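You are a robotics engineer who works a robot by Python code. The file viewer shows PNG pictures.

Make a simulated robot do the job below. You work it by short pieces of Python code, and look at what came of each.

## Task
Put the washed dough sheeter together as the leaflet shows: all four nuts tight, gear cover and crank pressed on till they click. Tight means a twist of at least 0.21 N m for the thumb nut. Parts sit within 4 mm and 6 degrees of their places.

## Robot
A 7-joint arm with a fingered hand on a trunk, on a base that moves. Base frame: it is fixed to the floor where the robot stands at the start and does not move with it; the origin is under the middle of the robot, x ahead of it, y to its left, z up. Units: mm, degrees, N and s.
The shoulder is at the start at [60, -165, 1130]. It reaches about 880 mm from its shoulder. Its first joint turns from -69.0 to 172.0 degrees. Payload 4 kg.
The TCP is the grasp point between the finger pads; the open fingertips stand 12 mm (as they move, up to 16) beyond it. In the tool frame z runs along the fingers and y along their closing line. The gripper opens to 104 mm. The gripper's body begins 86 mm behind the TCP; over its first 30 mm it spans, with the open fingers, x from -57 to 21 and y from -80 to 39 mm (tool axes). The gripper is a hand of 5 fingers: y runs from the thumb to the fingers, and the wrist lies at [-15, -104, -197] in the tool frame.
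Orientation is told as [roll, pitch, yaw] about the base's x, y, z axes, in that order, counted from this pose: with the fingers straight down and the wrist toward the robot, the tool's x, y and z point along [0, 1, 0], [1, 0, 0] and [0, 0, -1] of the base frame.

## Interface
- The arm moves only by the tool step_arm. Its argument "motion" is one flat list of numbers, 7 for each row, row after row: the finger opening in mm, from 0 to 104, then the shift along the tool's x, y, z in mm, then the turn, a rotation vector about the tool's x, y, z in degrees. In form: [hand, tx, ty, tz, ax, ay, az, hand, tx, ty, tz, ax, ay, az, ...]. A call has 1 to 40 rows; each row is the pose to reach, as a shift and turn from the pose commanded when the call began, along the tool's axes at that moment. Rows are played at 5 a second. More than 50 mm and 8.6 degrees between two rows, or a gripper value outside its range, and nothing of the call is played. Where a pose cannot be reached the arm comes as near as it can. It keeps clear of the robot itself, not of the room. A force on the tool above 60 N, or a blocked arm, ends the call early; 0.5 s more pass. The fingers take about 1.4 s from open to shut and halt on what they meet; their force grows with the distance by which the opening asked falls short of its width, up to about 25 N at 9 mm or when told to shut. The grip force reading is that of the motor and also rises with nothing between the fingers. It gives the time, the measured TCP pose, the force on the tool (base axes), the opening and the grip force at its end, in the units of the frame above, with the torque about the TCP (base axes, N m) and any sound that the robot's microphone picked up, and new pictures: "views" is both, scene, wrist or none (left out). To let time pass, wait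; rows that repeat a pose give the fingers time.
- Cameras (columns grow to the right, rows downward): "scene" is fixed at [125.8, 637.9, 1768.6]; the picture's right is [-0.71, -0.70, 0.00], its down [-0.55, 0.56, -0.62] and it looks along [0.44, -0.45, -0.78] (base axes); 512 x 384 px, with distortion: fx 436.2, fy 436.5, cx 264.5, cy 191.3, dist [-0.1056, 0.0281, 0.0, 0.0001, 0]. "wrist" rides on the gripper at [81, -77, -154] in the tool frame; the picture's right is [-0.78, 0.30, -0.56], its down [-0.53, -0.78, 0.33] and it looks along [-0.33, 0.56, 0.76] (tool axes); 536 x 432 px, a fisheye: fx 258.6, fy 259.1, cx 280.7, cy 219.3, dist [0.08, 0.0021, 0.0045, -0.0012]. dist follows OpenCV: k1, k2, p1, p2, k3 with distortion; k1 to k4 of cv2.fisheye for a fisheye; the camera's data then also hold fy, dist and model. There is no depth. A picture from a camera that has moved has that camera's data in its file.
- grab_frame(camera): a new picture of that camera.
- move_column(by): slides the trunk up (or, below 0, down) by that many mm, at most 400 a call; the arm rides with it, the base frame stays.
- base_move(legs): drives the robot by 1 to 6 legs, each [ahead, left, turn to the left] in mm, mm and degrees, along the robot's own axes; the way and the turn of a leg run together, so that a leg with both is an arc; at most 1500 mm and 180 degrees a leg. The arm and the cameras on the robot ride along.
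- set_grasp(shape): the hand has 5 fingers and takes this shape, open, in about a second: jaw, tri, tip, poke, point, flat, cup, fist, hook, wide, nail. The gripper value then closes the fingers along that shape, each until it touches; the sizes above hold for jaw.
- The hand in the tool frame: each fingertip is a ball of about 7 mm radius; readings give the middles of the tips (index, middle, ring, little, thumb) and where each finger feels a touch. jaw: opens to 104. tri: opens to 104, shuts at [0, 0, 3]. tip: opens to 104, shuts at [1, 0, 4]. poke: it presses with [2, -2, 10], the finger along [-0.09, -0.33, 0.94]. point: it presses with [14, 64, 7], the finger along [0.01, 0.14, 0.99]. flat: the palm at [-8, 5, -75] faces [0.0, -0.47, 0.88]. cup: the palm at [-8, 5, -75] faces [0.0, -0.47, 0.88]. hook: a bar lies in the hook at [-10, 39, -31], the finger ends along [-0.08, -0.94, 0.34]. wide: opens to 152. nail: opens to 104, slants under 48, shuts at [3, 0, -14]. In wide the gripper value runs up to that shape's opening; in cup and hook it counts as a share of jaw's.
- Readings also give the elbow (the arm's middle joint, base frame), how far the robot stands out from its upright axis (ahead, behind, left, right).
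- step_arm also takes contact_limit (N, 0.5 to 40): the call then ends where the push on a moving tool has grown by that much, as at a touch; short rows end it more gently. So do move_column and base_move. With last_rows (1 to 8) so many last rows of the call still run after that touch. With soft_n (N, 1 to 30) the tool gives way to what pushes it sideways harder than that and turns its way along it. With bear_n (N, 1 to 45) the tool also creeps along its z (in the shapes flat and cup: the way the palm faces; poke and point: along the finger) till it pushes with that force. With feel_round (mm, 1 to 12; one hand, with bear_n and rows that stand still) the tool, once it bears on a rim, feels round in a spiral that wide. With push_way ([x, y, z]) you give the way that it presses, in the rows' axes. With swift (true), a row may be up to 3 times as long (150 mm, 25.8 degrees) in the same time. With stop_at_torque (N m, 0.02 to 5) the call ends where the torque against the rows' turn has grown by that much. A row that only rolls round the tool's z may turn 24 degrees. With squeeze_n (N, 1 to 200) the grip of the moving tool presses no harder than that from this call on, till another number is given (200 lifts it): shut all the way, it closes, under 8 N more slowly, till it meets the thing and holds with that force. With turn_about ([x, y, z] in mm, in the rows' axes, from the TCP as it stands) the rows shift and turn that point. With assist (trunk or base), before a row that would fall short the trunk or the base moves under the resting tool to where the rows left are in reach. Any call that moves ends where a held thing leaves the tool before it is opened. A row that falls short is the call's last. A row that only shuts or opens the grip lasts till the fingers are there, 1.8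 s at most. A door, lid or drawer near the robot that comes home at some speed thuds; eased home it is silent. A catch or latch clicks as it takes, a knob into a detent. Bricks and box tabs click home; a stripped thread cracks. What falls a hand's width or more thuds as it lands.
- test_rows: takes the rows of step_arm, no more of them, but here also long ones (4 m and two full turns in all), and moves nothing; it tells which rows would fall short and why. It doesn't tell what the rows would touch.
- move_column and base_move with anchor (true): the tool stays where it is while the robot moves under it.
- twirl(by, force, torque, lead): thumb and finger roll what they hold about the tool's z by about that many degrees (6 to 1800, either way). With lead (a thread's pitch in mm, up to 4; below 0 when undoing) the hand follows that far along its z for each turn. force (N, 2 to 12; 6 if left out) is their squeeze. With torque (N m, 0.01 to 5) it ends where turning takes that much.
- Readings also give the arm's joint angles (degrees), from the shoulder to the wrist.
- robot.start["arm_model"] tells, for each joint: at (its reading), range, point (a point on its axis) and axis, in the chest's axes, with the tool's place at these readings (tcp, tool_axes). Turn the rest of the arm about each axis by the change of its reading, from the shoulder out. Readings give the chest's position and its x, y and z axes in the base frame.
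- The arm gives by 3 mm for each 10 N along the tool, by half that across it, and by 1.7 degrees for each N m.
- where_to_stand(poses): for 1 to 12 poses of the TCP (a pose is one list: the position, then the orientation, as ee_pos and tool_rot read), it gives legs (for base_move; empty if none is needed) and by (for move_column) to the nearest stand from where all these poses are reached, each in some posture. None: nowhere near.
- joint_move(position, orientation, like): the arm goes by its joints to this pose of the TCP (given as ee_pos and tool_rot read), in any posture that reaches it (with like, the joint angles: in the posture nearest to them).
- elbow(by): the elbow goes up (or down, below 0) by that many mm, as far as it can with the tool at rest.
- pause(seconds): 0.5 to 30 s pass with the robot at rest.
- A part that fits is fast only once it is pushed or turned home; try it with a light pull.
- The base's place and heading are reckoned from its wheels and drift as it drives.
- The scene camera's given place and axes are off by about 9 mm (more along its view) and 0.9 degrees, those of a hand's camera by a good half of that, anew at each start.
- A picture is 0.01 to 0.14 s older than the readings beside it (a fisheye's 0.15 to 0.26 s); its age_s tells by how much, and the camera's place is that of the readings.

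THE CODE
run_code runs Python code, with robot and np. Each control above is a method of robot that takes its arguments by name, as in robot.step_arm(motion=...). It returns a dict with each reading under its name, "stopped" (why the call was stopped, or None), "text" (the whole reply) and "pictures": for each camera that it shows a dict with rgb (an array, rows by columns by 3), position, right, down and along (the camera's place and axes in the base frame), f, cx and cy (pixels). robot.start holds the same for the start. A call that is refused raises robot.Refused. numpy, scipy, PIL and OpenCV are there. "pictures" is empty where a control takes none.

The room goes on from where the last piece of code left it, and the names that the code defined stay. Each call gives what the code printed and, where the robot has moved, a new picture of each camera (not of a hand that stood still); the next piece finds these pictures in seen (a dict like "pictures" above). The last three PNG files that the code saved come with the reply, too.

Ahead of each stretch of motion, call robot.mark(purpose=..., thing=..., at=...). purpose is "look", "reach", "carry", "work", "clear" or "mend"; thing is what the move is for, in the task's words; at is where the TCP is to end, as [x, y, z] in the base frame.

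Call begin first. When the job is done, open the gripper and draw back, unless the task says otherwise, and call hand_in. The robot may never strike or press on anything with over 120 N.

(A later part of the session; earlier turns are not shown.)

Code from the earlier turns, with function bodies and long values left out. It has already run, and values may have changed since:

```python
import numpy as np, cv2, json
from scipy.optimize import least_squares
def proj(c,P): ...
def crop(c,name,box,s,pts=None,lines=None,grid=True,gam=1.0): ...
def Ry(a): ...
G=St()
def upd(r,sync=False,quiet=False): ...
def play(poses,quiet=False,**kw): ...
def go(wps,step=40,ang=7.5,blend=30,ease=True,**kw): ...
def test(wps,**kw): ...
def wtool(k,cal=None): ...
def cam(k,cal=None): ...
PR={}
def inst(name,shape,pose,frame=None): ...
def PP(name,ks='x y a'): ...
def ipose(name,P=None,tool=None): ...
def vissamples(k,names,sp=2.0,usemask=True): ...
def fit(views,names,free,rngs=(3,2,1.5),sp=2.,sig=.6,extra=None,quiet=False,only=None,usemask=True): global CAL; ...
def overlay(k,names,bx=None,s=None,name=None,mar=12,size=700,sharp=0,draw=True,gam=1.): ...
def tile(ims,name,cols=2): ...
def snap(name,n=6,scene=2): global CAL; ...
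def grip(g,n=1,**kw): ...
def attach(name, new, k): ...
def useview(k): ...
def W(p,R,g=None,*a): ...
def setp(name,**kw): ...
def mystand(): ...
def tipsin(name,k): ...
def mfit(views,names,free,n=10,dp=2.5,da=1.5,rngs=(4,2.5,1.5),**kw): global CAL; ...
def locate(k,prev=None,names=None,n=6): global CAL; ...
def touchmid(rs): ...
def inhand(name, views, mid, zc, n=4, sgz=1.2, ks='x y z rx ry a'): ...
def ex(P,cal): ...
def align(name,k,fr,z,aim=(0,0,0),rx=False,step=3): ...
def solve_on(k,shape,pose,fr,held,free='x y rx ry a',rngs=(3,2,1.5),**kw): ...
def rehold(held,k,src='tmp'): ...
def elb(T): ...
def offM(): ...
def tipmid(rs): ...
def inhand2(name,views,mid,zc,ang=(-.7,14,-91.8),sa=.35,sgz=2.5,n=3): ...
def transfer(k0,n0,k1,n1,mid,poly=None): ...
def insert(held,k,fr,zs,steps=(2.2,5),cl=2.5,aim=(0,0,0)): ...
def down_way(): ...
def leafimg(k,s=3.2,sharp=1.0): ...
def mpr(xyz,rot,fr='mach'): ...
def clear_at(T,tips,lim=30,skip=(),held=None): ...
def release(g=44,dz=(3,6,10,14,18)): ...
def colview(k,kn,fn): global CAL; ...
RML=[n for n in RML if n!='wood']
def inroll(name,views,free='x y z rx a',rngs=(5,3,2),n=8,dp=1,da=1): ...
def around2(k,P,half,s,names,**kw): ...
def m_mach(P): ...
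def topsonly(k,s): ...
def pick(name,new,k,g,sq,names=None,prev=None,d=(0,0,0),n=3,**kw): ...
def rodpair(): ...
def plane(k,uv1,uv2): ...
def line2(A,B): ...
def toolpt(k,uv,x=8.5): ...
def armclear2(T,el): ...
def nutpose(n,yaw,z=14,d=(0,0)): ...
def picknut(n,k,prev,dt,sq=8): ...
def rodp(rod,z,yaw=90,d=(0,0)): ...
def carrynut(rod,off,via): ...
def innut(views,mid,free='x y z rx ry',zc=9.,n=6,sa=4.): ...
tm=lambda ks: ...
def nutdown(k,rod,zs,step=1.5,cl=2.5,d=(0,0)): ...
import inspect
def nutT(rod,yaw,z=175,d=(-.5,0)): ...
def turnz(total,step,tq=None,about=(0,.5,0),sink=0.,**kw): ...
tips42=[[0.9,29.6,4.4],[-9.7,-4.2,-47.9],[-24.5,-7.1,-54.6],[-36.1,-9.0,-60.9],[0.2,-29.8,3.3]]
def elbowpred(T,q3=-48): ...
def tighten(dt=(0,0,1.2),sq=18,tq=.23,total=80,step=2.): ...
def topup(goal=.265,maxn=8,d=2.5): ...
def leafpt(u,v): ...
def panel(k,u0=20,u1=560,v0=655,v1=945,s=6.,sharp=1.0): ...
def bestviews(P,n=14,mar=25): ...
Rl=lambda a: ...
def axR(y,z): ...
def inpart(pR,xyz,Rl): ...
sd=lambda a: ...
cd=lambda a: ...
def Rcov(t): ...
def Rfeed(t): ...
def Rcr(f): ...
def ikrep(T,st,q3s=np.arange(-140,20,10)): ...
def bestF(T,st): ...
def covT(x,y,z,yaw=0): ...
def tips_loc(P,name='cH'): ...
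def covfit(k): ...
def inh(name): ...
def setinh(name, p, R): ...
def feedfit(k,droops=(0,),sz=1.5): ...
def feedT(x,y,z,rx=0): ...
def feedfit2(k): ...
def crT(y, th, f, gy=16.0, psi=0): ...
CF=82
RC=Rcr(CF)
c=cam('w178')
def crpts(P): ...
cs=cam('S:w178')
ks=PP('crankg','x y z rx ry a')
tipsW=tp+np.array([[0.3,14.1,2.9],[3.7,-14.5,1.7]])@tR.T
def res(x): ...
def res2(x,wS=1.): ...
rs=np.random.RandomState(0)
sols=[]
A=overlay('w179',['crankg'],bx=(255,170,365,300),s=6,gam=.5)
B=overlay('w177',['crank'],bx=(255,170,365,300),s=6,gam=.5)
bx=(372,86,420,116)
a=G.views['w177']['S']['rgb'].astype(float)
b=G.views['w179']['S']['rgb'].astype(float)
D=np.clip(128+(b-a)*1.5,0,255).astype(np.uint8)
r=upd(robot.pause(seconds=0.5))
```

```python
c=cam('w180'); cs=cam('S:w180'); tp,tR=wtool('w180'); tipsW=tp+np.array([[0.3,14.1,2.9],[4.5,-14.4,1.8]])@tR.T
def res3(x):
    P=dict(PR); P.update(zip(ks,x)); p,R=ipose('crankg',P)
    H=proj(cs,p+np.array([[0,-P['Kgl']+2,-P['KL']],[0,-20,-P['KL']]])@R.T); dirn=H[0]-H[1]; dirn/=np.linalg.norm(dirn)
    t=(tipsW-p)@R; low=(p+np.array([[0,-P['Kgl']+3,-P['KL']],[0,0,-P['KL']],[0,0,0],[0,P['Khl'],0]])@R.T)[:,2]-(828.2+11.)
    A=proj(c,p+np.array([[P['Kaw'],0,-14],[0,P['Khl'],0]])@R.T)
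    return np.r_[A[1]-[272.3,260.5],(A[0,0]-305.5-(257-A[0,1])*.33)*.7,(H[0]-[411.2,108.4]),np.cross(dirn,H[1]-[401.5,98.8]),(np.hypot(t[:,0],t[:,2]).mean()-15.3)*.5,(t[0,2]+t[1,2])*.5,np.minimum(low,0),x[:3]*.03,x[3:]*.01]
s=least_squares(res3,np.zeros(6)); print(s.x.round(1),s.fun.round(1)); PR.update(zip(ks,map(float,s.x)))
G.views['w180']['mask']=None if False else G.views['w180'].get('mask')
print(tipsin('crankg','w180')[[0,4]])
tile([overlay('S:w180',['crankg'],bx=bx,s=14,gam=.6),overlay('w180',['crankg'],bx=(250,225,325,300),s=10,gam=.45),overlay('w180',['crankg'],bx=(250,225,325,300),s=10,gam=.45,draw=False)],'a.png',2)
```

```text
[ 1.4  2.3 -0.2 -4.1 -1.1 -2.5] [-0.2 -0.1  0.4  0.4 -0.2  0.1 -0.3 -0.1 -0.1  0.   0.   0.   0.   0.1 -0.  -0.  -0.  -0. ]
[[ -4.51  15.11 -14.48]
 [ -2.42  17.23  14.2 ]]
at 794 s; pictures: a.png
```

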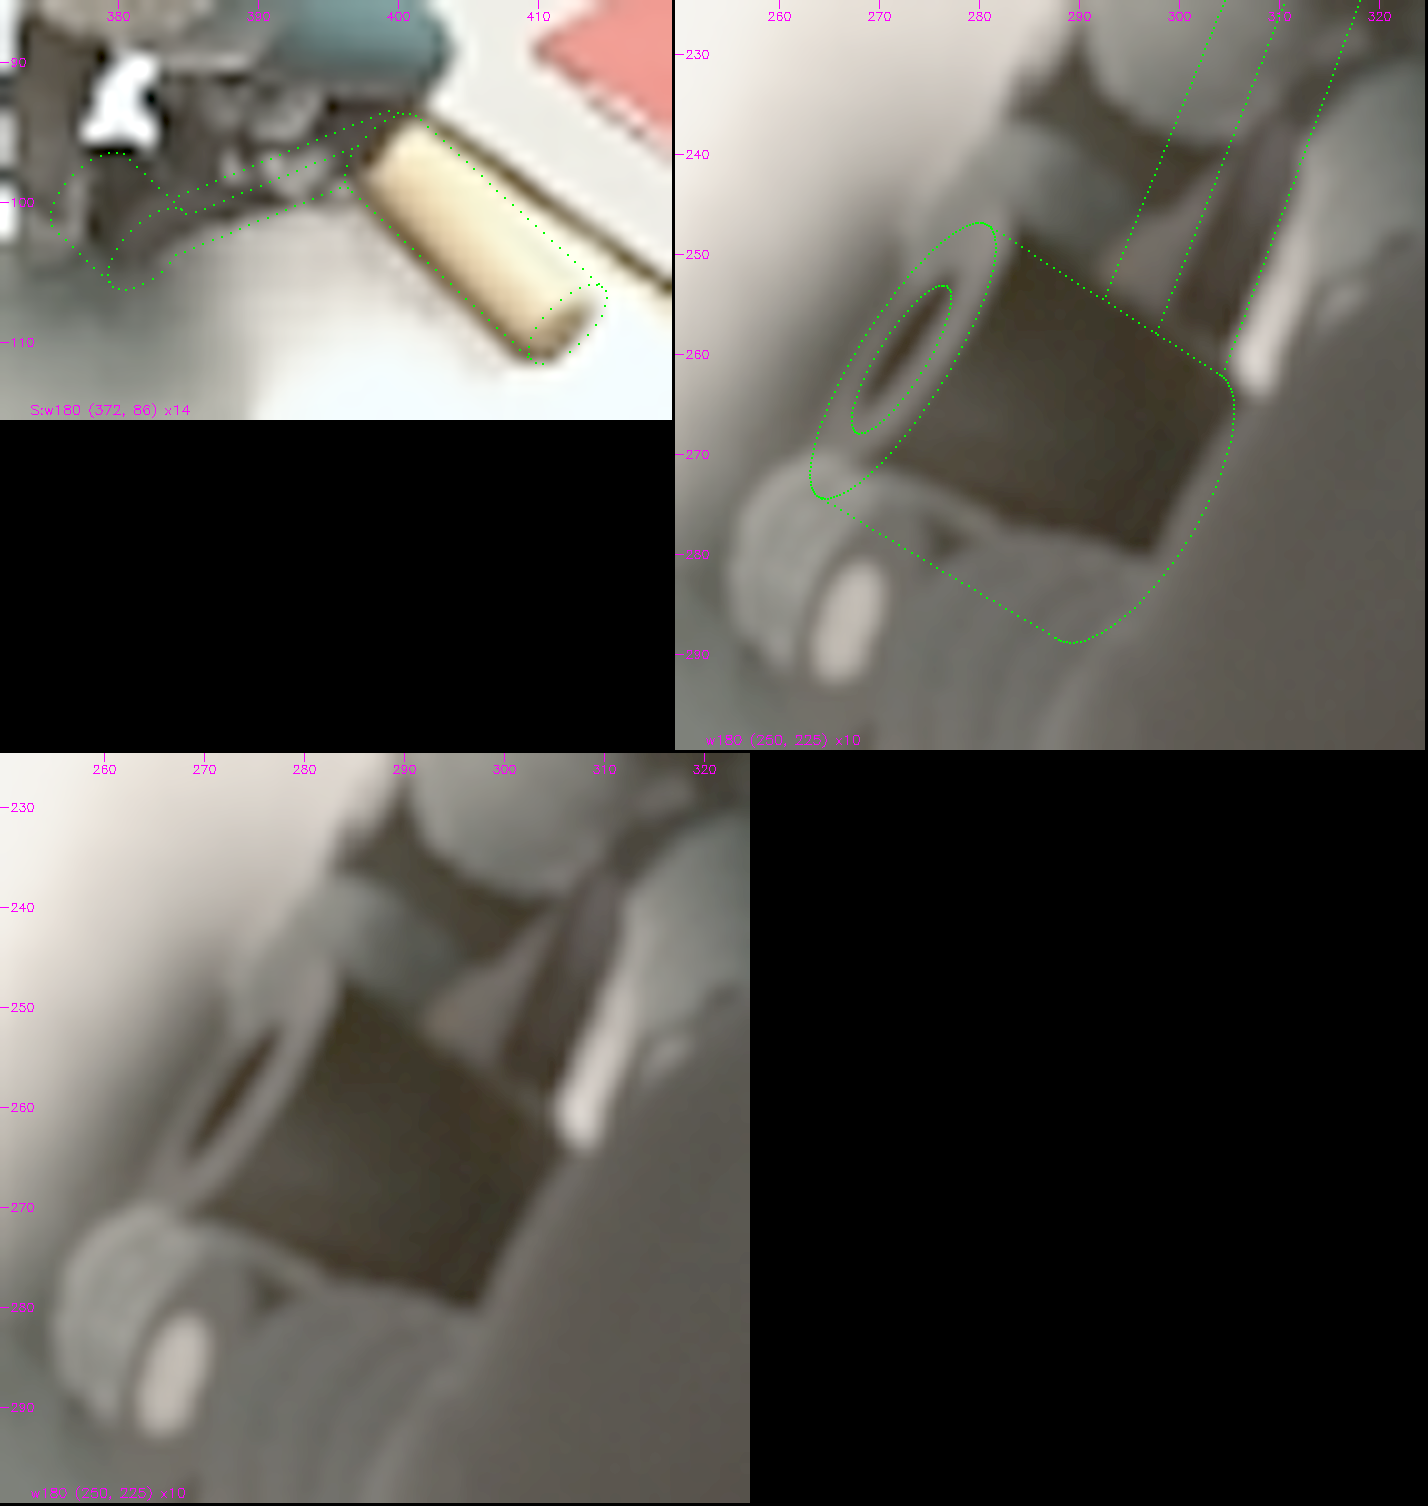

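```python
robot.mark(purpose='mend',thing='crank',at=list(map(float,G.p+[0,0,2.2])))
r=play([(G.p,G.R,30),(G.p,G.R,30),(G.p+[0,0,2.0],G.R,30),(G.p+[0,0,2.0],G.R,30),(G.p+[0,0,2.0],G.R,30)]); print(r['fingertips'])
snap('w181',6,6); locate('w181','w177',['wmat'],n=2); G.views['w181']['inst']=G.views['w178']['inst']
setp('crankg',x=0,y=1.5,z=0,rx=-4,ry=0,a=0)
mfit(['w181','S:w181'],['crankg'],PP('crankg','y z rx'),n=8,dp=1.5,da=2.5,rngs=(3,2,1.5),sp=1.); print(tipsin('crankg','w181')[[0,4]])
tile([overlay('S:w181',['crankg'],bx=bx,s=14,gam=.6),overlay('w181',['crankg'],bx=(245,215,325,310),s=8,gam=.45)],'a.png',2)
```

```text
time_s:796.5 | ee_pos:[656.5, -410.5, 843.2] | tool_rot:[8.0, 0.1, -102.5] | ft_force:[-0.4, -0.1, 0.2] | torque:[-0.03, 0.0, -0.06] | finger_gap:27.3 | grip_force:0.1 | joint angles:[74.5, 77.6, -86.1, 87.3, 52.3, -93.8, 127.5]   {'mean force': [-0.34, 0.02, -0.02], "joints allow a turn about the tool's z of": [80.0, -90.0]}
[[-0.7, 22.4, 4.7], [-8.9, -4.5, -47.4], [-24.9, -7.2, -55.6], [-35.9, -7.5, -61.9], [0.7, -22.7, 2.1]]
w181 [-2.5   0.37 -1.06 -0.05 -0.11 -0.15] [7.04, 7.04]
crankg.y=3.15(0.15) crankg.z=0.54(0.22) crankg.rx=-6.81(0.43)
{'w181': (283, 0.34), 'S:w181': (131, 0.43)}
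scores [np.float32(4.1), np.float32(4.1), np.float32(4.09), np.float32(4.09), np.float32(4.08), np.float32(4.06)]
[[ -3.01  16.16 -23.49]
 [ -0.19  11.95  21.43]]
at 796 s; pictures: scene, wrist, a.png
```

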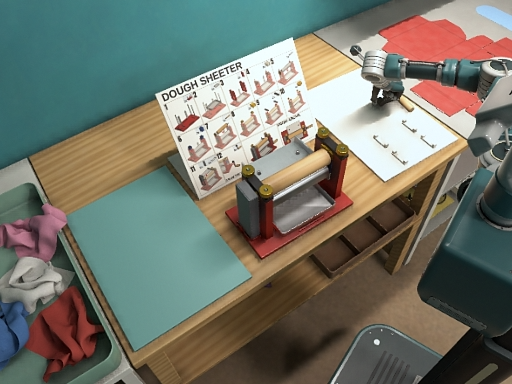

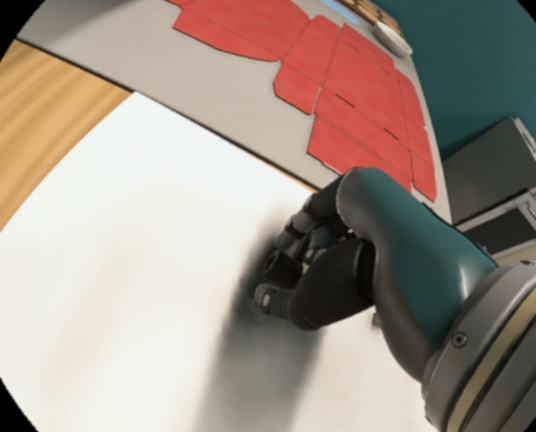

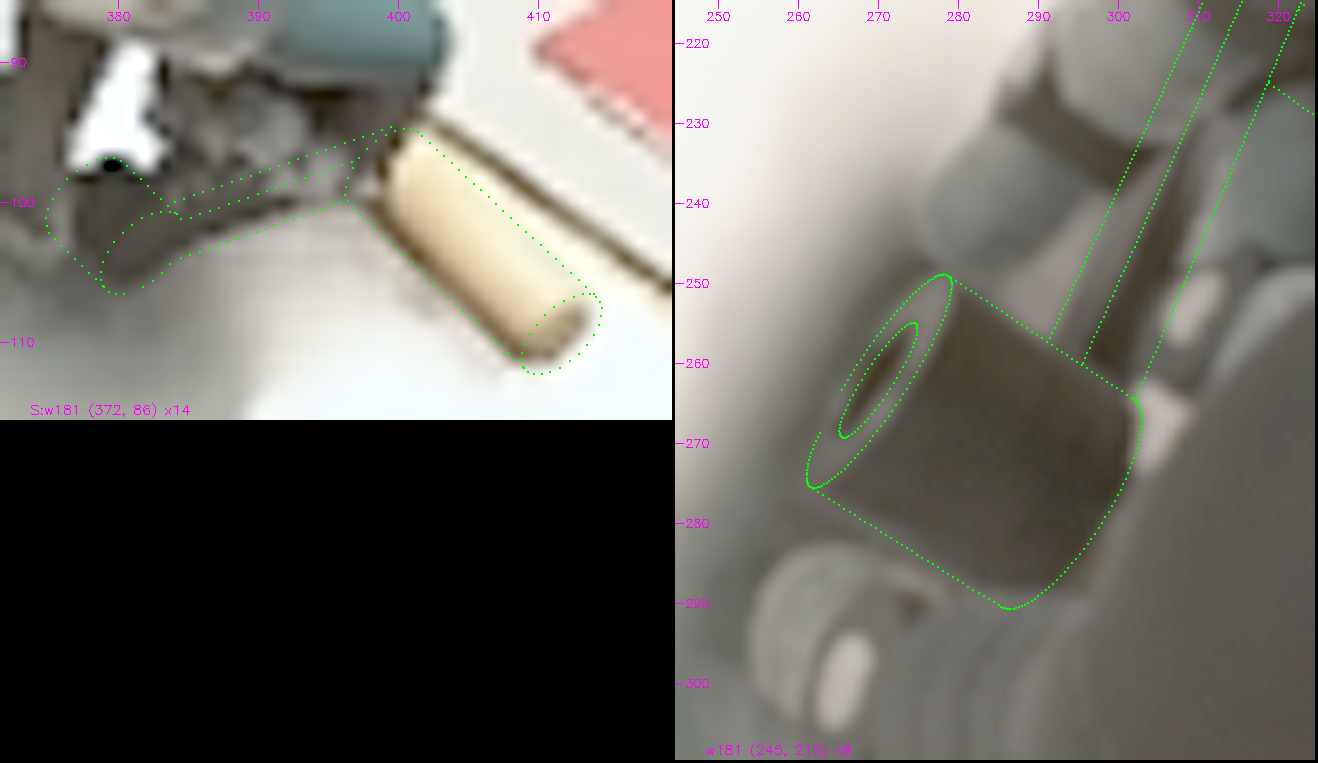

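```python
useview('w181')
T=inpart(ipose('crankg'),(3.3*sd(CF)+.2,14.8-3.3*cd(CF),0),RC); q=W(*T,30); print(G.R.T@(q[0]-G.p))
robot.mark(purpose='reach',thing='crank',at=list(map(float,q[0])))
qc=(q[0],q[1],10)
r=play([q,q,qc,qc,qc,qc],squeeze_n=7)
if r['grip_force']<5.5: r=grip(10,3)
print(r['fingertips'],r.get('touch'))
```

```text
offset [-4.15  0.49 -3.05] [ 0.03  0.   -0.08]
[ 1.11 -1.14 -1.56]
time_s:798.8 | ee_pos:[658.8, -409.5, 845.2] | tool_rot:[7.9, 0.3, -109.0] | ft_force:[-0.2, -0.1, 0.3] | torque:[-0.02, 0.0, 0.0] | finger_gap:18.1 | grip_force:7.6 | joint angles:[74.6, 75.5, -85.2, 84.5, 53.9, -97.8, 131.6]   {'mean force': [-0.05, -0.07, 0.52], 'touch': [[-0.1, 9.7, 6.2], None, None, None, [-0.7, -12.4, 4.3]], "joints allow a turn about the tool's z of": [70.0, -100.0]}
[[0.2, 14.7, 4.0], [-7.5, -3.9, -54.8], [-24.2, -7.1, -63.0], [-36.4, -7.4, -67.3], [0.4, -18.7, 3.5]] [[-0.1, 9.7, 6.2], None, None, None, [-0.7, -12.4, 4.3]]
at 799 s; pictures: scene, wrist
```

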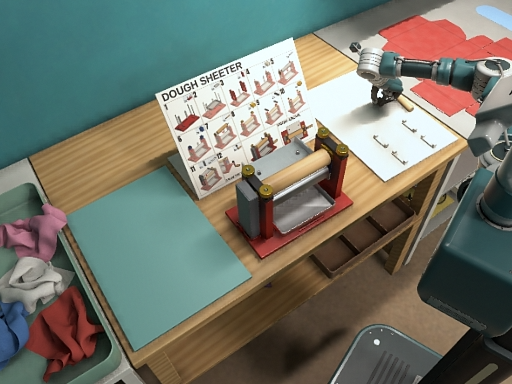

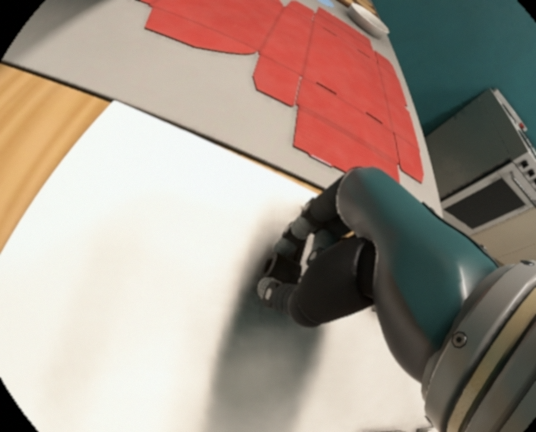

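```python
snap('w182',6,6); locate('w182','w181',['wmat'],n=2); G.views['w182']['inst']=G.views['w178']['inst']
inst('crankh','crank',[PR['crankg.'+a] for a in 'x y z rx ry a'.split()],'crF2'); G.views['w182']['inst']=[x if x!='crankg' else 'crankh' for x in G.views['w178']['inst']]
mfit(['w182','S:w182'],['crankh'],PP('crankh','y z rx'),n=6,dp=1.5,da=2.5,rngs=(3,2,1.5),sp=1.); print(tipsin('crankh','w182')[[0,4]])
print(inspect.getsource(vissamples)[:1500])
tile([overlay('S:w182',['crankh'],bx=bx,s=14,gam=.6),overlay('w182',['crankh'],bx=(245,215,325,310),s=8,gam=.45),overlay('w182',['crankh'],bx=(245,215,325,310),s=8,gam=.45,draw=False)],'a.png',2)
```

```text
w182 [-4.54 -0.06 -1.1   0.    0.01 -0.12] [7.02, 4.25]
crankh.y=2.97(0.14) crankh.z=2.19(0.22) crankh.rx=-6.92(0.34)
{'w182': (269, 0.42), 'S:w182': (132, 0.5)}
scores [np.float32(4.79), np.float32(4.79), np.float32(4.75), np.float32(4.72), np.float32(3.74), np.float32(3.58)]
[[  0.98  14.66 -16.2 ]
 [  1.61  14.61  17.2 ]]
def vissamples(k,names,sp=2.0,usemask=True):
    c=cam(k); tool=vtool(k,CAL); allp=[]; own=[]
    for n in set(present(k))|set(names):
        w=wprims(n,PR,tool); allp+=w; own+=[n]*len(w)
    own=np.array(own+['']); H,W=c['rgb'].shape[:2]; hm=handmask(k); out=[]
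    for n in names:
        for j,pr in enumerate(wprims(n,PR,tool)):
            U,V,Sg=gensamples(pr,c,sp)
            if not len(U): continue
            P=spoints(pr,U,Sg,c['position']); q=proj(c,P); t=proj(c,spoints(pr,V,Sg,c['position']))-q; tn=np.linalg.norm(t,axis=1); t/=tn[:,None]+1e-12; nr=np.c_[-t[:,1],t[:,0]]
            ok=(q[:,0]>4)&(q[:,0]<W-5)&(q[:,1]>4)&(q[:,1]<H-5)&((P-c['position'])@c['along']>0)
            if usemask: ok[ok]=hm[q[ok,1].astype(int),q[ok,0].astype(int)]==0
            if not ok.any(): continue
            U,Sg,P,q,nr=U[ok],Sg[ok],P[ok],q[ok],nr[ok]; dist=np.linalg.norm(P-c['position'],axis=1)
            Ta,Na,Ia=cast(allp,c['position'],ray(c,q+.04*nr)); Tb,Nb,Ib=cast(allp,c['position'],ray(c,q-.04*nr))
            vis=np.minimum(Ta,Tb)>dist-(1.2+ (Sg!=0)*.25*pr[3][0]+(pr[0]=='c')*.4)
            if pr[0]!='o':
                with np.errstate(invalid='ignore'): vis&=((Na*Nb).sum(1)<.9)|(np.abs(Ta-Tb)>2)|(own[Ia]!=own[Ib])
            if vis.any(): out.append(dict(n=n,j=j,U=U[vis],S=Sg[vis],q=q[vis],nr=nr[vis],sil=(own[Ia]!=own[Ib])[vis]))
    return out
at 799 s; pictures: a.png
```

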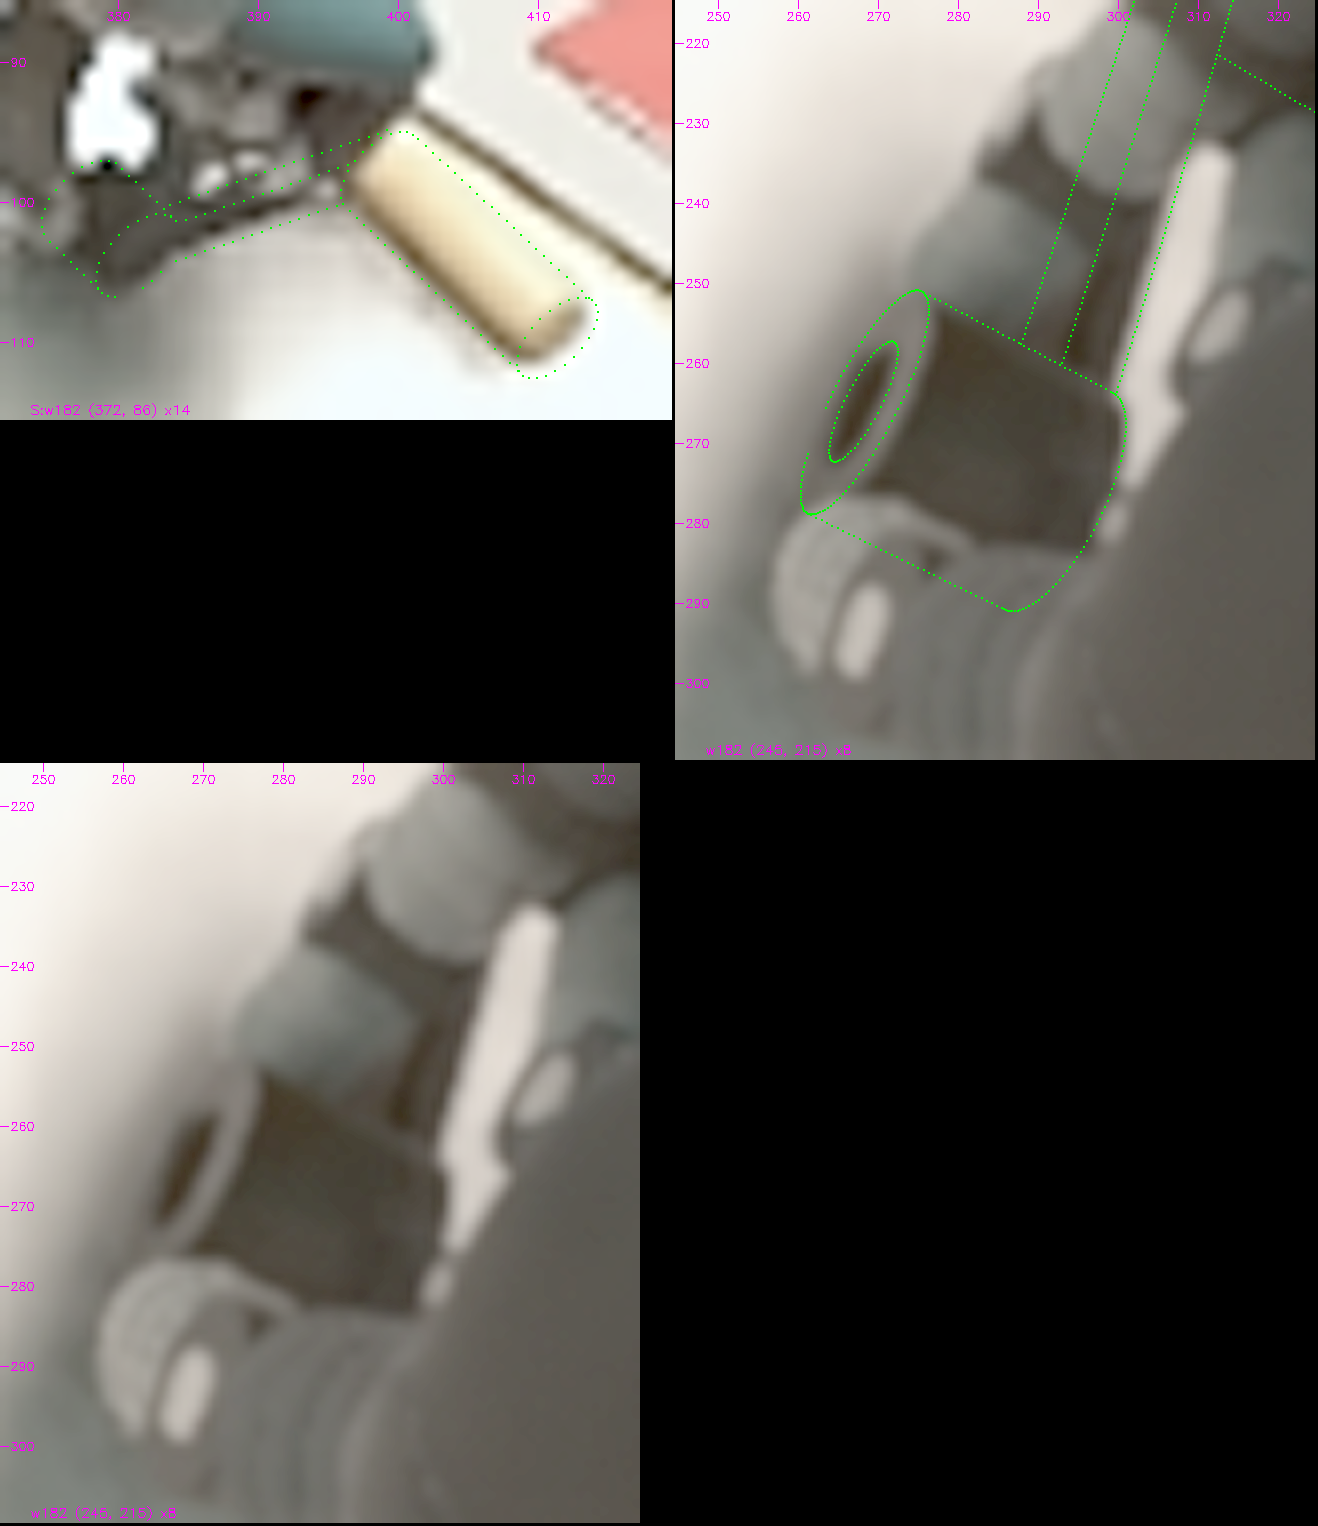

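```python
q=(G.p-[0,0,.8],G.R.copy(),10)
r=play([q]*4,squeeze_n=15); print(r['fingertips'],r.get('touch'))
```

```text
time_s:799.7 | ee_pos:[658.9, -409.3, 845.3] | tool_rot:[7.9, 0.2, -109.0] | ft_force:[-0.8, 1.5, 3.3] | torque:[-0.01, 0.04, -0.03] | finger_gap:16.5 | grip_force:15.3 | joint angles:[74.6, 75.4, -85.2, 84.3, 53.9, -97.8, 131.6]   {'mean force': [-0.9, 0.75, 2.73], 'touch': [[2.1, 11.2, 5.4], None, None, None, [0.1, -11.9, 4.8]], "joints allow a turn about the tool's z of": [70.0, -100.0]}
[[1.9, 13.9, 3.6], [-8.4, -4.1, -58.0], [-24.7, -5.1, -64.7], [-37.2, -6.1, -69.8], [1.4, -18.0, 3.2]] [[2.1, 11.2, 5.4], None, None, None, [0.1, -11.9, 4.8]]
at 800 s; pictures: scene, wrist
```

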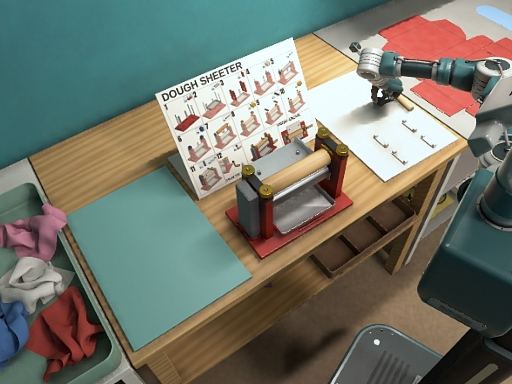

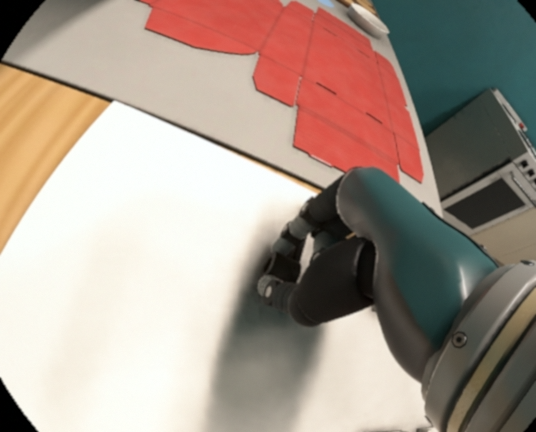

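```python
z0=G.p[2]
r=play([(G.p-[0,0,z],G.R.copy(),10) for z in(0,1.2,2.4,3.3,3.3,3.3)],squeeze_n=2); print(r['fingertips'],r.get('touch'))
r=play([(G.p,G.R.copy(),10)]*3,squeeze_n=7.5); print(r['fingertips'],r.get('touch'))
r=play([(G.p,G.R.copy(),10)]*3,squeeze_n=14); print(r['fingertips'],r.get('touch'))
```

```text
time_s:801.4 | ee_pos:[659.7, -409.5, 845.0] | tool_rot:[8.0, 0.3, -109.0] | ft_force:[-0.2, 0.3, 5.3] | torque:[0.01, -0.02, 0.04] | finger_gap:17.1 | grip_force:2.2 | joint angles:[74.4, 75.3, -85.1, 84.0, 53.8, -97.4, 131.6]   {'mean force': [-0.96, 0.09, 6.46], 'touch': [[0.6, 9.9, 5.2], None, None, None, [0.2, -12.4, 5.1]], "joints allow a turn about the tool's z of": [70.0, -100.0]}
[[0.0, 15.5, 4.9], [-8.5, -3.6, -52.5], [-24.6, -6.0, -59.9], [-36.4, -6.5, -66.0], [0.3, -18.4, 2.4]] [[0.6, 9.9, 5.2], None, None, None, [0.2, -12.4, 5.1]]
time_s:802.3 | ee_pos:[659.5, -409.3, 844.9] | tool_rot:[8.0, 0.3, -109.0] | ft_force:[-0.8, -0.1, 6.0] | torque:[0.1, 0.0, 0.01] | finger_gap:17.2 | grip_force:7.2 | joint angles:[74.4, 75.3, -85.1, 84.0, 53.9, -97.4, 131.6]   {'mean force': [-0.98, 0.14, 5.87], 'touch': [[0.0, 11.0, 4.3], None, None, None, [0.3, -12.7, 4.3]], "joints allow a turn about the tool's z of": [70.0, -100.0]}
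[[1.9, 15.2, 4.5], [-7.5, -3.6, -56.5], [-25.2, -5.1, -64.7], [-37.3, -6.4, -69.9], [0.6, -18.6, 3.0]] [[0.0, 11.0, 4.3], None, None, None, [0.3, -12.7, 4.3]]
time_s:803.0 | ee_pos:[659.8, -409.1, 845.0] | tool_rot:[8.0, 0.3, -109.0] | ft_force:[-0.6, 0.3, 5.5] | torque:[0.04, -0.05, 0.04] | finger_gap:16.2 | grip_force:13.4 | joint angles:[74.4, 75.3, -85.1, 84.0, 53.9, -97.4, 131.6]   {'mean force': [-1.2, 0.46, 5.74], 'touch': [[-0.3, 12.2, 4.6], None, None, None, [-0.2, -12.4, 4.1]], "joints allow a turn about the tool's z of": [70.0, -100.0]}
[[0.3, 15.1, 4.3], [-7.8, -3.8, -58.9], [-25.3, -3.5, -65.4], [-37.3, -6.4, -69.9], [0.6, -18.6, 3.0]] [[-0.3, 12.2, 4.6], None, None, None, [-0.2, -12.4, 4.1]]
at 803 s; pictures: scene, wrist
```

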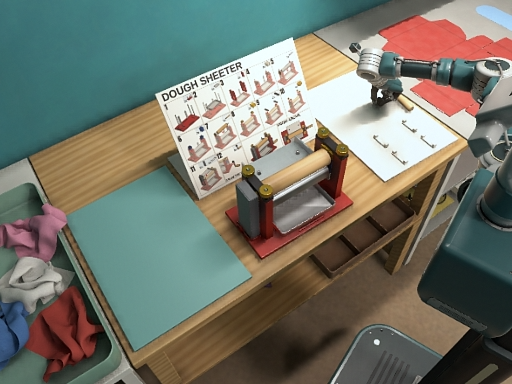

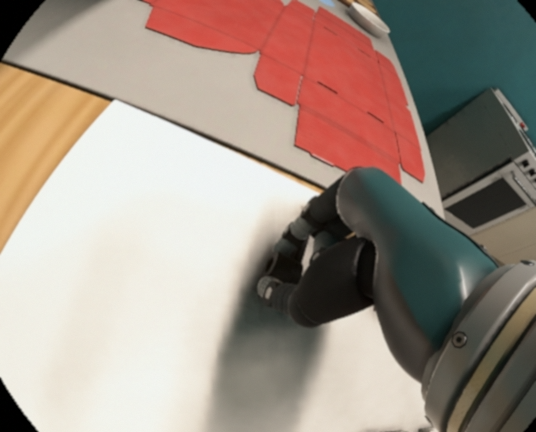

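```python
snap('w183',4,4); locate('w183','w182',['wmat'],n=2); G.views['w183']['inst']=G.views['w182']['inst']
fit(['w183'],['crankh'],PP('crankh','y z rx'),rngs=(2,1.5),sp=1.); print(tipsin('crankh','w183')[[0,4]])
attach('crankh','kH','w183'); G.scene=[x for x in G.scene if x!='crank']; RML.remove('crank'); print([round(PR[a],2) for a in PP('kH','x y z rx ry a')])
robot.mark(purpose='carry',thing='crank',at=list(map(float,W(*crT(-156.6,90,CF))[0])))
r=play([(G.p+[0,0,z],G.R,10) for z in(3,6,11,18,25,29,29,29)],squeeze_n=16); print(r['fingertips'],r.get('touch'))
snap('w184',6,6); locate('w184','w183',['wmat'],n=2)
tile([overlay('S:w184',['kH'],bx=(368,80,424,116),s=13,gam=.6),overlay('w184',['kH'],bx=(245,215,325,310),s=8,gam=.45)],'a.png',2)
```

```text
w183 [-3.77  0.08 -0.94  0.01  0.03 -0.08] [7.02, 7.02]
crankh.y=3.55(0.16) crankh.z=2.03(0.24) crankh.rx=-7.52(0.29)
{'w183': (244, 0.36)}
[[ -0.81  15.01 -16.13]
 [  0.69  14.6   17.56]]
[-1.27, -14.21, -1.53, -92.97, -82.0, 92.09]
time_s:805.0 | ee_pos:[658.3, -409.4, 870.6] | tool_rot:[8.0, 0.3, -109.0] | ft_force:[0.0, 1.1, -0.5] | torque:[0.03, -0.08, -0.02] | finger_gap:16.0 | grip_force:15.4 | joint angles:[76.4, 76.3, -83.3, 85.5, 53.8, -100.8, 129.8]   {'mean force': [-0.37, 0.11, -0.8], 'touch': [[0.1, 10.3, 6.1], None, None, None, [0.9, -11.6, 5.1]], "joints allow a turn about the tool's z of": [70.0, -100.0]}
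[[-0.5, 14.4, 3.9], [-7.8, -3.8, -58.9], [-25.3, -3.5, -65.4], [-37.3, -6.4, -69.9], [0.2, -16.8, 3.1]] [[0.1, 10.3, 6.1], None, None, None, [0.9, -11.6, 5.1]]
w184 [-3.51  0.17 -0.87  0.07  0.11 -0.04] [6.99, 6.99]
at 805 s; pictures: scene, wrist, a.png
```

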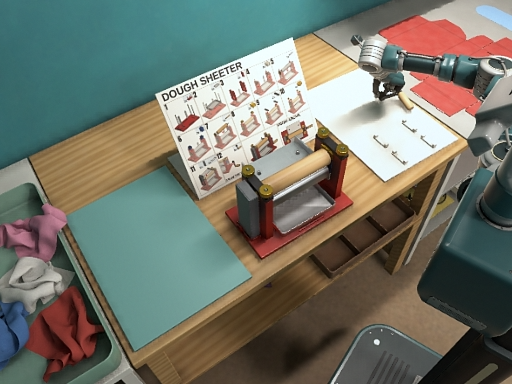

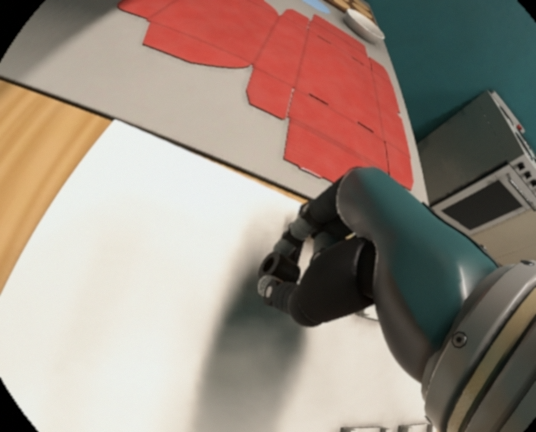

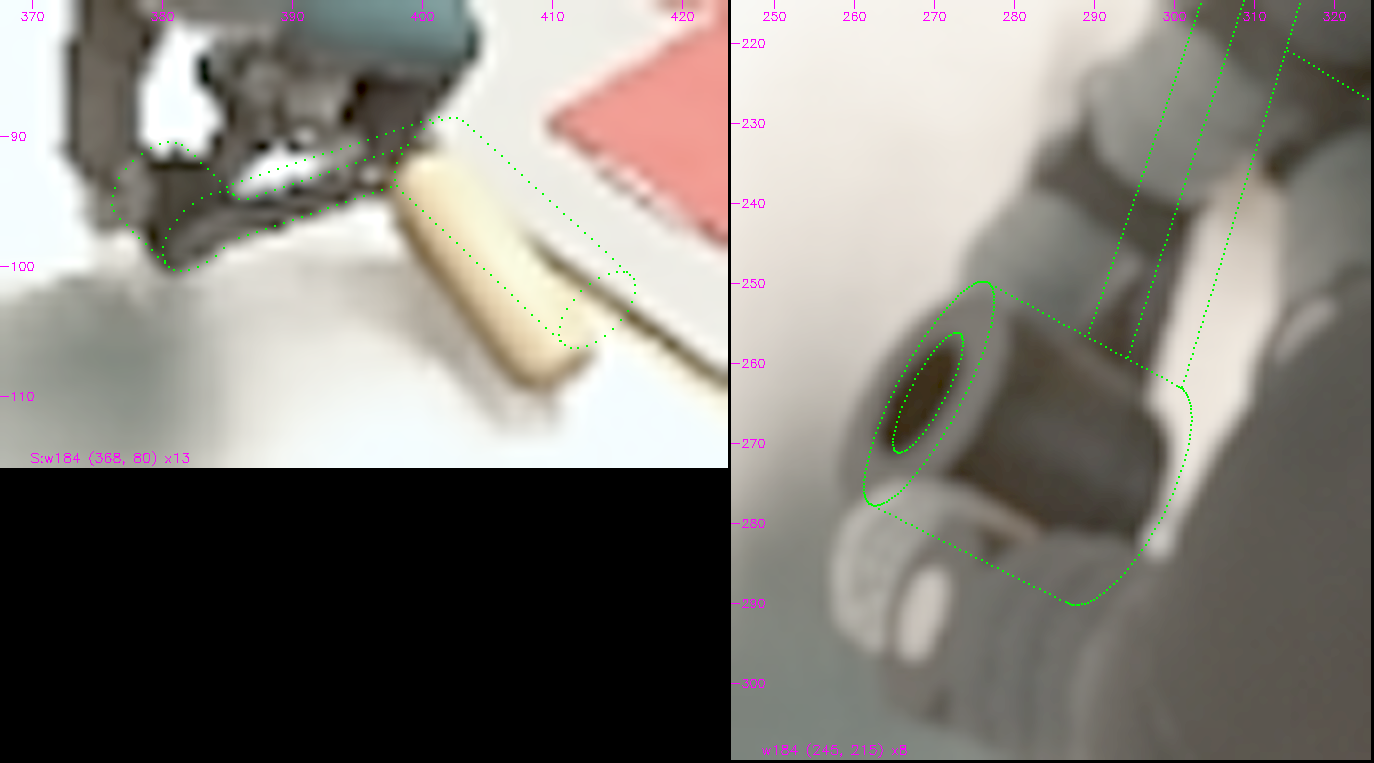

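```python
robot.mark(purpose='mend',thing='crank',at=list(map(float,G.p-[0,0,25])))
r=play([(G.p-[0,0,z],G.R,10) for z in(4,10,16,20,22,23.5,25,26.5,28)],contact_limit=2.5)
p0=G.p.copy()
r=play([(p0,G.R,32)]*3+[(p0+[0,0,z],G.R,32) for z in(5,16,30,38)])
r=upd(robot.set_grasp(shape='tri')); G.grip=104
G.scene=[n for n in G.scene if n!='kH']+['crank']
snap('w185',6,6); locate('w185','w184',['wmat'],n=3)
setp('crank',x=0,y=3.5,z=2,rx=-7.5,ry=0,a=0)
mfit(['w185','S:w185'],['crank'],PP('crank','y z rx'),n=10,dp=2.5,da=3,rngs=(3,2,1.5),sp=1.)
tile([overlay('S:w185',['crank'],bx=(368,80,424,116),s=13,gam=.6),overlay('w185',['crank'],bx=(225,190,365,320),s=6,gam=.5)],'a.png',2)
```

```text
time_s:807.2 | ee_pos:[659.9, -409.7, 847.1] | tool_rot:[7.9, 0.2, -109.0] | ft_force:[0.3, 0.5, 0.3] | torque:[-0.04, 0.0, 0.01] | finger_gap:15.6 | grip_force:15.8 | joint angles:[76.6, 75.4, -87.5, 84.2, 54.4, -97.5, 131.7] | STOP: stopped in row 8: the force on the tool changed by as much as was asked; the commanded pose now lies on the row's line, as far along as the tool got {'touch': [[-0.2, 9.4, 5.7], None, None, None, [-0.3, -11.6, 5.1]], "joints allow a turn about the tool's z of": [70.0, -100.0], 'stopped in row 8': "the force on the tool changed by as much as was asked; the commanded pose now lies on the row's line, as far along as the tool got"}
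time_s:809.8 | ee_pos:[658.5, -409.9, 883.9] | tool_rot:[7.9, 0.3, -109.0] | ft_force:[-0.2, 1.0, -0.2] | torque:[0.02, -0.02, 0.01] | finger_gap:31.2 | grip_force:0.0 | joint angles:[79.6, 76.6, -84.9, 85.9, 54.3, -102.2, 128.8]   {"joints allow a turn about the tool's z of": [70.0, -260.0]}
time_s:810.7 | ee_pos:[658.8, -409.6, 883.6] | tool_rot:[7.9, 0.3, -109.0] | ft_force:[-0.7, -1.3, 0.4] | torque:[-0.01, 0.02, -0.01] | finger_gap:99.8 | grip_force:0.1 | joint angles:[79.6, 76.5, -84.9, 85.8, 54.3, -102.3, 128.8]   
w185 [-3.78  0.97  0.18  0.09  0.15 -0.01] [6.97, 6.97, 4.43]
crank.y=3.60(0.15) crank.z=1.84(0.19) crank.rx=-7.06(0.22)
{'w185': (428, 0.34), 'S:w185': (127, 0.48)}
scores [np.float32(4.58), np.float32(4.57), np.float32(4.57), np.float32(4.57), np.float32(4.2), np.float32(4.19)]
at 811 s; pictures: scene, wrist, a.png
```

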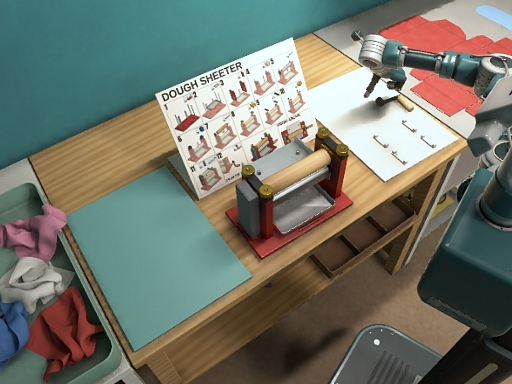

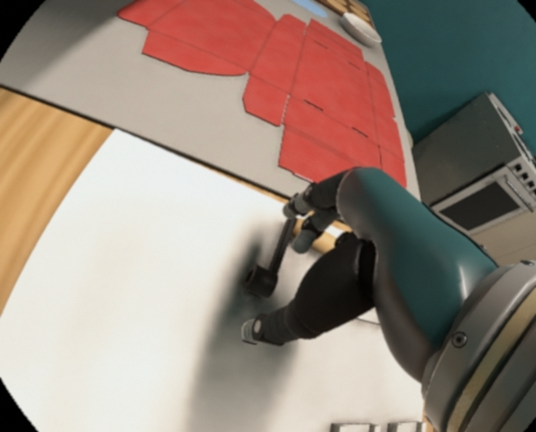

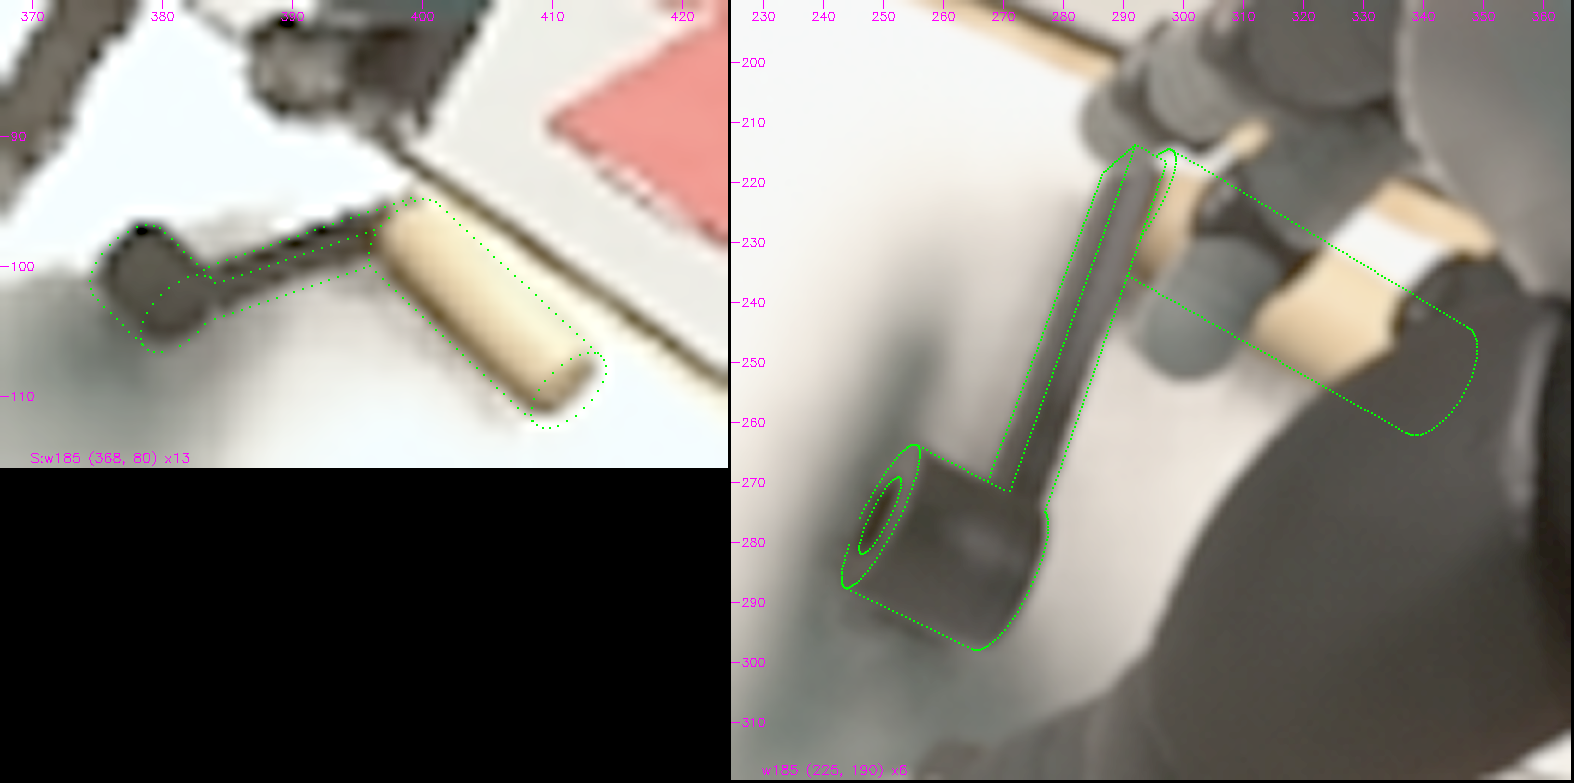

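```python
HF=85; HG=np.array([3.3,-26,-PR['KL']]); RH=Rcr(HF)
gH=inpart(ipose('crank'),HG,RH); st=mystand(); print(gH[0],bestF(gH,st))
def crP(yrim,th,dx=0,dz=0): return mpr((PR['stub.x']+dx,yrim-PR['Khl'],PR['stub.z']+dz),(0,th-90,0))
tips23=[[8.5,16,4],[-8.5,16,4],[-26,-5,-58],[-37,-7,-66],[0,-16,2.7]]
for th in(15,20,30):
    T=inpart(crP(-139.5,th),HG,RH); print(th,bestF(T,st)); clear_at(T,tips23,lim=30,skip=('crank',))
T=inpart(crP(-139.5,90),HG,Ry(-75)@RH); print(bestF(T,st)); clear_at(T,tips23,lim=30,skip=('crank',))
for lean in(25,45):
    T=inpart(crP(-139.5,90),(0,8,0),axR((1,0,0),(0,sd(lean),-cd(lean)))); print(lean,bestF(T,st)); clear_at(T,tips42,lim=30,skip=('crank',))
```

```text
[ 597.15 -462.51  842.68] (np.float64(30.02209820332186), array([-35.98, 115.53,  -4.  ,  89.17,  80.13, -69.98, 137.28]), array([ 347.84, -365.04, 1232.54]))
15 (np.float64(23.62183942768884), array([ 110.79,   72.87, -116.  ,  120.38,   72.41,  -70.1 ,   74.07]), array([ 361.2 , -375.08, 1160.15]))
clearance {}
20 (np.float64(27.282534576816147), array([ 110.07,   71.29, -116.  ,  116.72,   78.15,  -70.5 ,   70.76]), array([ 369.12, -370.32, 1161.74]))
clearance {}
30 (np.float64(34.711902551904316), array([  96.55,   69.43, -102.  ,  109.29,   85.96,  -76.83,   64.09]), array([ 384.03, -362.84, 1138.33]))
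clearance {}
(np.float64(11.910159756375293), array([ 113.16,   75.08, -130.  ,  132.09,   59.89,  -65.61,   87.35]), array([ 348.55, -382.32, 1155.11]))
clearance {'frR/cam': (20.3, '6/6'), 'steelM/thumb': (29.4, '6/6'), 'yeR/cam': (21.4, '6/6'), 'rFR/cam': (-3.2, '6/6'), 'barR/cam': (11.2, '6/6'), 'nFR/cam': (-4.3, '6/6')}
25 (-1, None, None)
clearance {'frR/fing': (23.3, '1/6'), 'frR/thumb': (23.8, '1/6'), 'whR/fing': (21.6, '6/6'), 'whR/thumb': (20.2, '6/6'), 'steelM/fing': (21.0, '6/6'), 'steelM/thumb': (11.8, '6/6'), 'blR/fing': (21.6, '2/6'), 'blR/thumb': (20.2, '2/6'), 'woodM/fing': (28.3, '1/6'), 'woodM/thumb': (22.9, '1/6'), 'yeR/fing': (21.6, '1/6'), 'yeR/thumb': (20.2, '1/6'), 'rFR/thumb': (29.9, '1/6'), 'rBR/fing': (28.1, '1/6'), 'barR/fing': (26.9, '1/6'), 'barR/thumb': (26.7, '1/6'), 'nBR/fing': (29.6, '1/6'), 'nFR/thumb': (29.8, '1/6')}
45 (np.float64(3.2028060991728466), array([ 111.95,  101.92, -130.  ,  140.8 ,   41.44,  -31.91,   97.59]), array([ 207.07, -418.06, 1093.9 ]))
clearance {'frR/fing': (22.3, '1/6'), 'frR/thumb': (22.9, '1/6'), 'whR/fing': (20.6, '6/6'), 'whR/thumb': (19.3, '6/6'), 'steelM/fing': (21.0, '6/6'), 'steelM/thumb': (11.8, '6/6'), 'blR/fing': (20.6, '2/6'), 'blR/thumb': (19.3, '2/6'), 'woodM/fing': (27.7, '1/6'), 'woodM/thumb': (22.3, '1/6'), 'yeR/fing': (20.6, '1/6'), 'yeR/thumb': (19.3, '1/6'), 'rFR/thumb': (29.0, '1/6'), 'rBR/fing': (27.0, '1/6'), 'barR/fing': (26.5, '1/6'), 'barR/thumb': (26.6, '1/6')}
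at 811 s; pictures: none, as the robot has not moved
```

```python
HF=76; RH=Rcr(HF); HG=np.array([3.3*sd(HF),-36-3.3*cd(HF),-PR['KL']])
for th,Rl in((30,RH),(60,Ry(-35)@RH),(90,Ry(-70)@RH)):
    T=inpart(crP(-139.5,th),HG,Rl); print(th,bestF(T,st)[:2]); clear_at(T,tips23,lim=35,skip=('crank',))
useview('w185'); gH=inpart(ipose('crank'),HG,RH); print(W(*gH)[0])
wps=[W(gH[0]+[0,0,34],gH[1],36,22),W(gH[0]+[0,0,16],gH[1],36,10),W(gH[0]+[0,0,1.0],gH[1],36,5)]
test(wps)
robot.mark(purpose='reach',thing='crank',at=list(map(float,W(*gH)[0])))
r=go(wps[:2],blend=10); r=go(wps[2:],contact_limit=2.5,ease=False); print(r['fingertips'])
snap('w186',6,4); locate('w186','w185',['wmat','crank'],n=3); print(tipsin('crank','w186')[[0,1,4]]+[0,0,PR['KL']])
tile([overlay('w186',['crank'],bx=(180,200,350,380),s=5,gam=.6)],'a.png',2)
```

```text
30 (np.float64(33.85321329176732), array([  95.83,   75.57, -102.  ,  110.15,   89.17,  -70.03,   63.23]))
clearance {}
60 (np.float64(25.246686688393567), array([ 103.81,   78.77, -116.  ,  118.75,   80.13,  -61.99,   70.18]))
clearance {'rBR/cam': (34.3, '6/6'), 'nBR/cam': (27.7, '6/6')}
90 (np.float64(15.056432861062547), array([ 114.  ,   82.83, -130.  ,  128.94,   68.41,  -58.89,   79.19]))
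clearance {'rFR/cam': (31.9, '6/6'), 'barR/cam': (32.0, '6/6'), 'nBR/cam': (33.4, '6/6'), 'nFR/cam': (23.2, '6/6')}
offset [-4.84  1.12 -1.6 ] [ 0.14  0.16 -0.08]
[ 589.7  -457.87  844.18]
every row is in reach
fingertips at the last pose, as now bent (base frame): [[577.0, -515.0, 844.0], [562.0, -503.0, 838.0], [555.0, -438.0, 891.0], [544.0, -433.0, 895.0], [609.0, -402.0, 842.0]]
time_s:812.6 | ee_pos:[588.2, -456.6, 858.7] | tool_rot:[14.1, -0.3, -109.9] | ft_force:[-0.1, 0.8, -0.8] | torque:[0.02, -0.03, 0.01] | finger_gap:36.9 | grip_force:0.0 | joint angles:[73.1, 91.4, -86.7, 99.0, 51.2, -91.7, 136.5]   {"joints allow a turn about the tool's z of": [60.0, -100.0]}
time_s:813.7 | ee_pos:[587.3, -457.3, 844.2] | tool_rot:[14.1, -0.3, -109.9] | ft_force:[0.0, 1.3, 0.1] | torque:[-0.02, 0.0, -0.02] | finger_gap:34.7 | grip_force:0.1 | joint angles:[71.6, 90.7, -87.7, 98.3, 50.9, -89.8, 138.0]   {"joints allow a turn about the tool's z of": [60.0, -360.0]}
[[8.7, 25.3, 4.1], [-8.9, 25.6, 4.7], [-25.3, -6.1, -55.0], [-35.9, -7.8, -62.5], [0.6, -26.0, 2.9]]
w186 [-3.22 -0.15  0.9   0.09  0.03  0.19] [6.27, 4.95, 4.2]
[[  3.29 -28.03 -25.58]
 [ -1.57 -44.96 -25.86]
 [  2.3  -36.09  25.73]]
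at 814 s; pictures: scene, wrist, a.png
```

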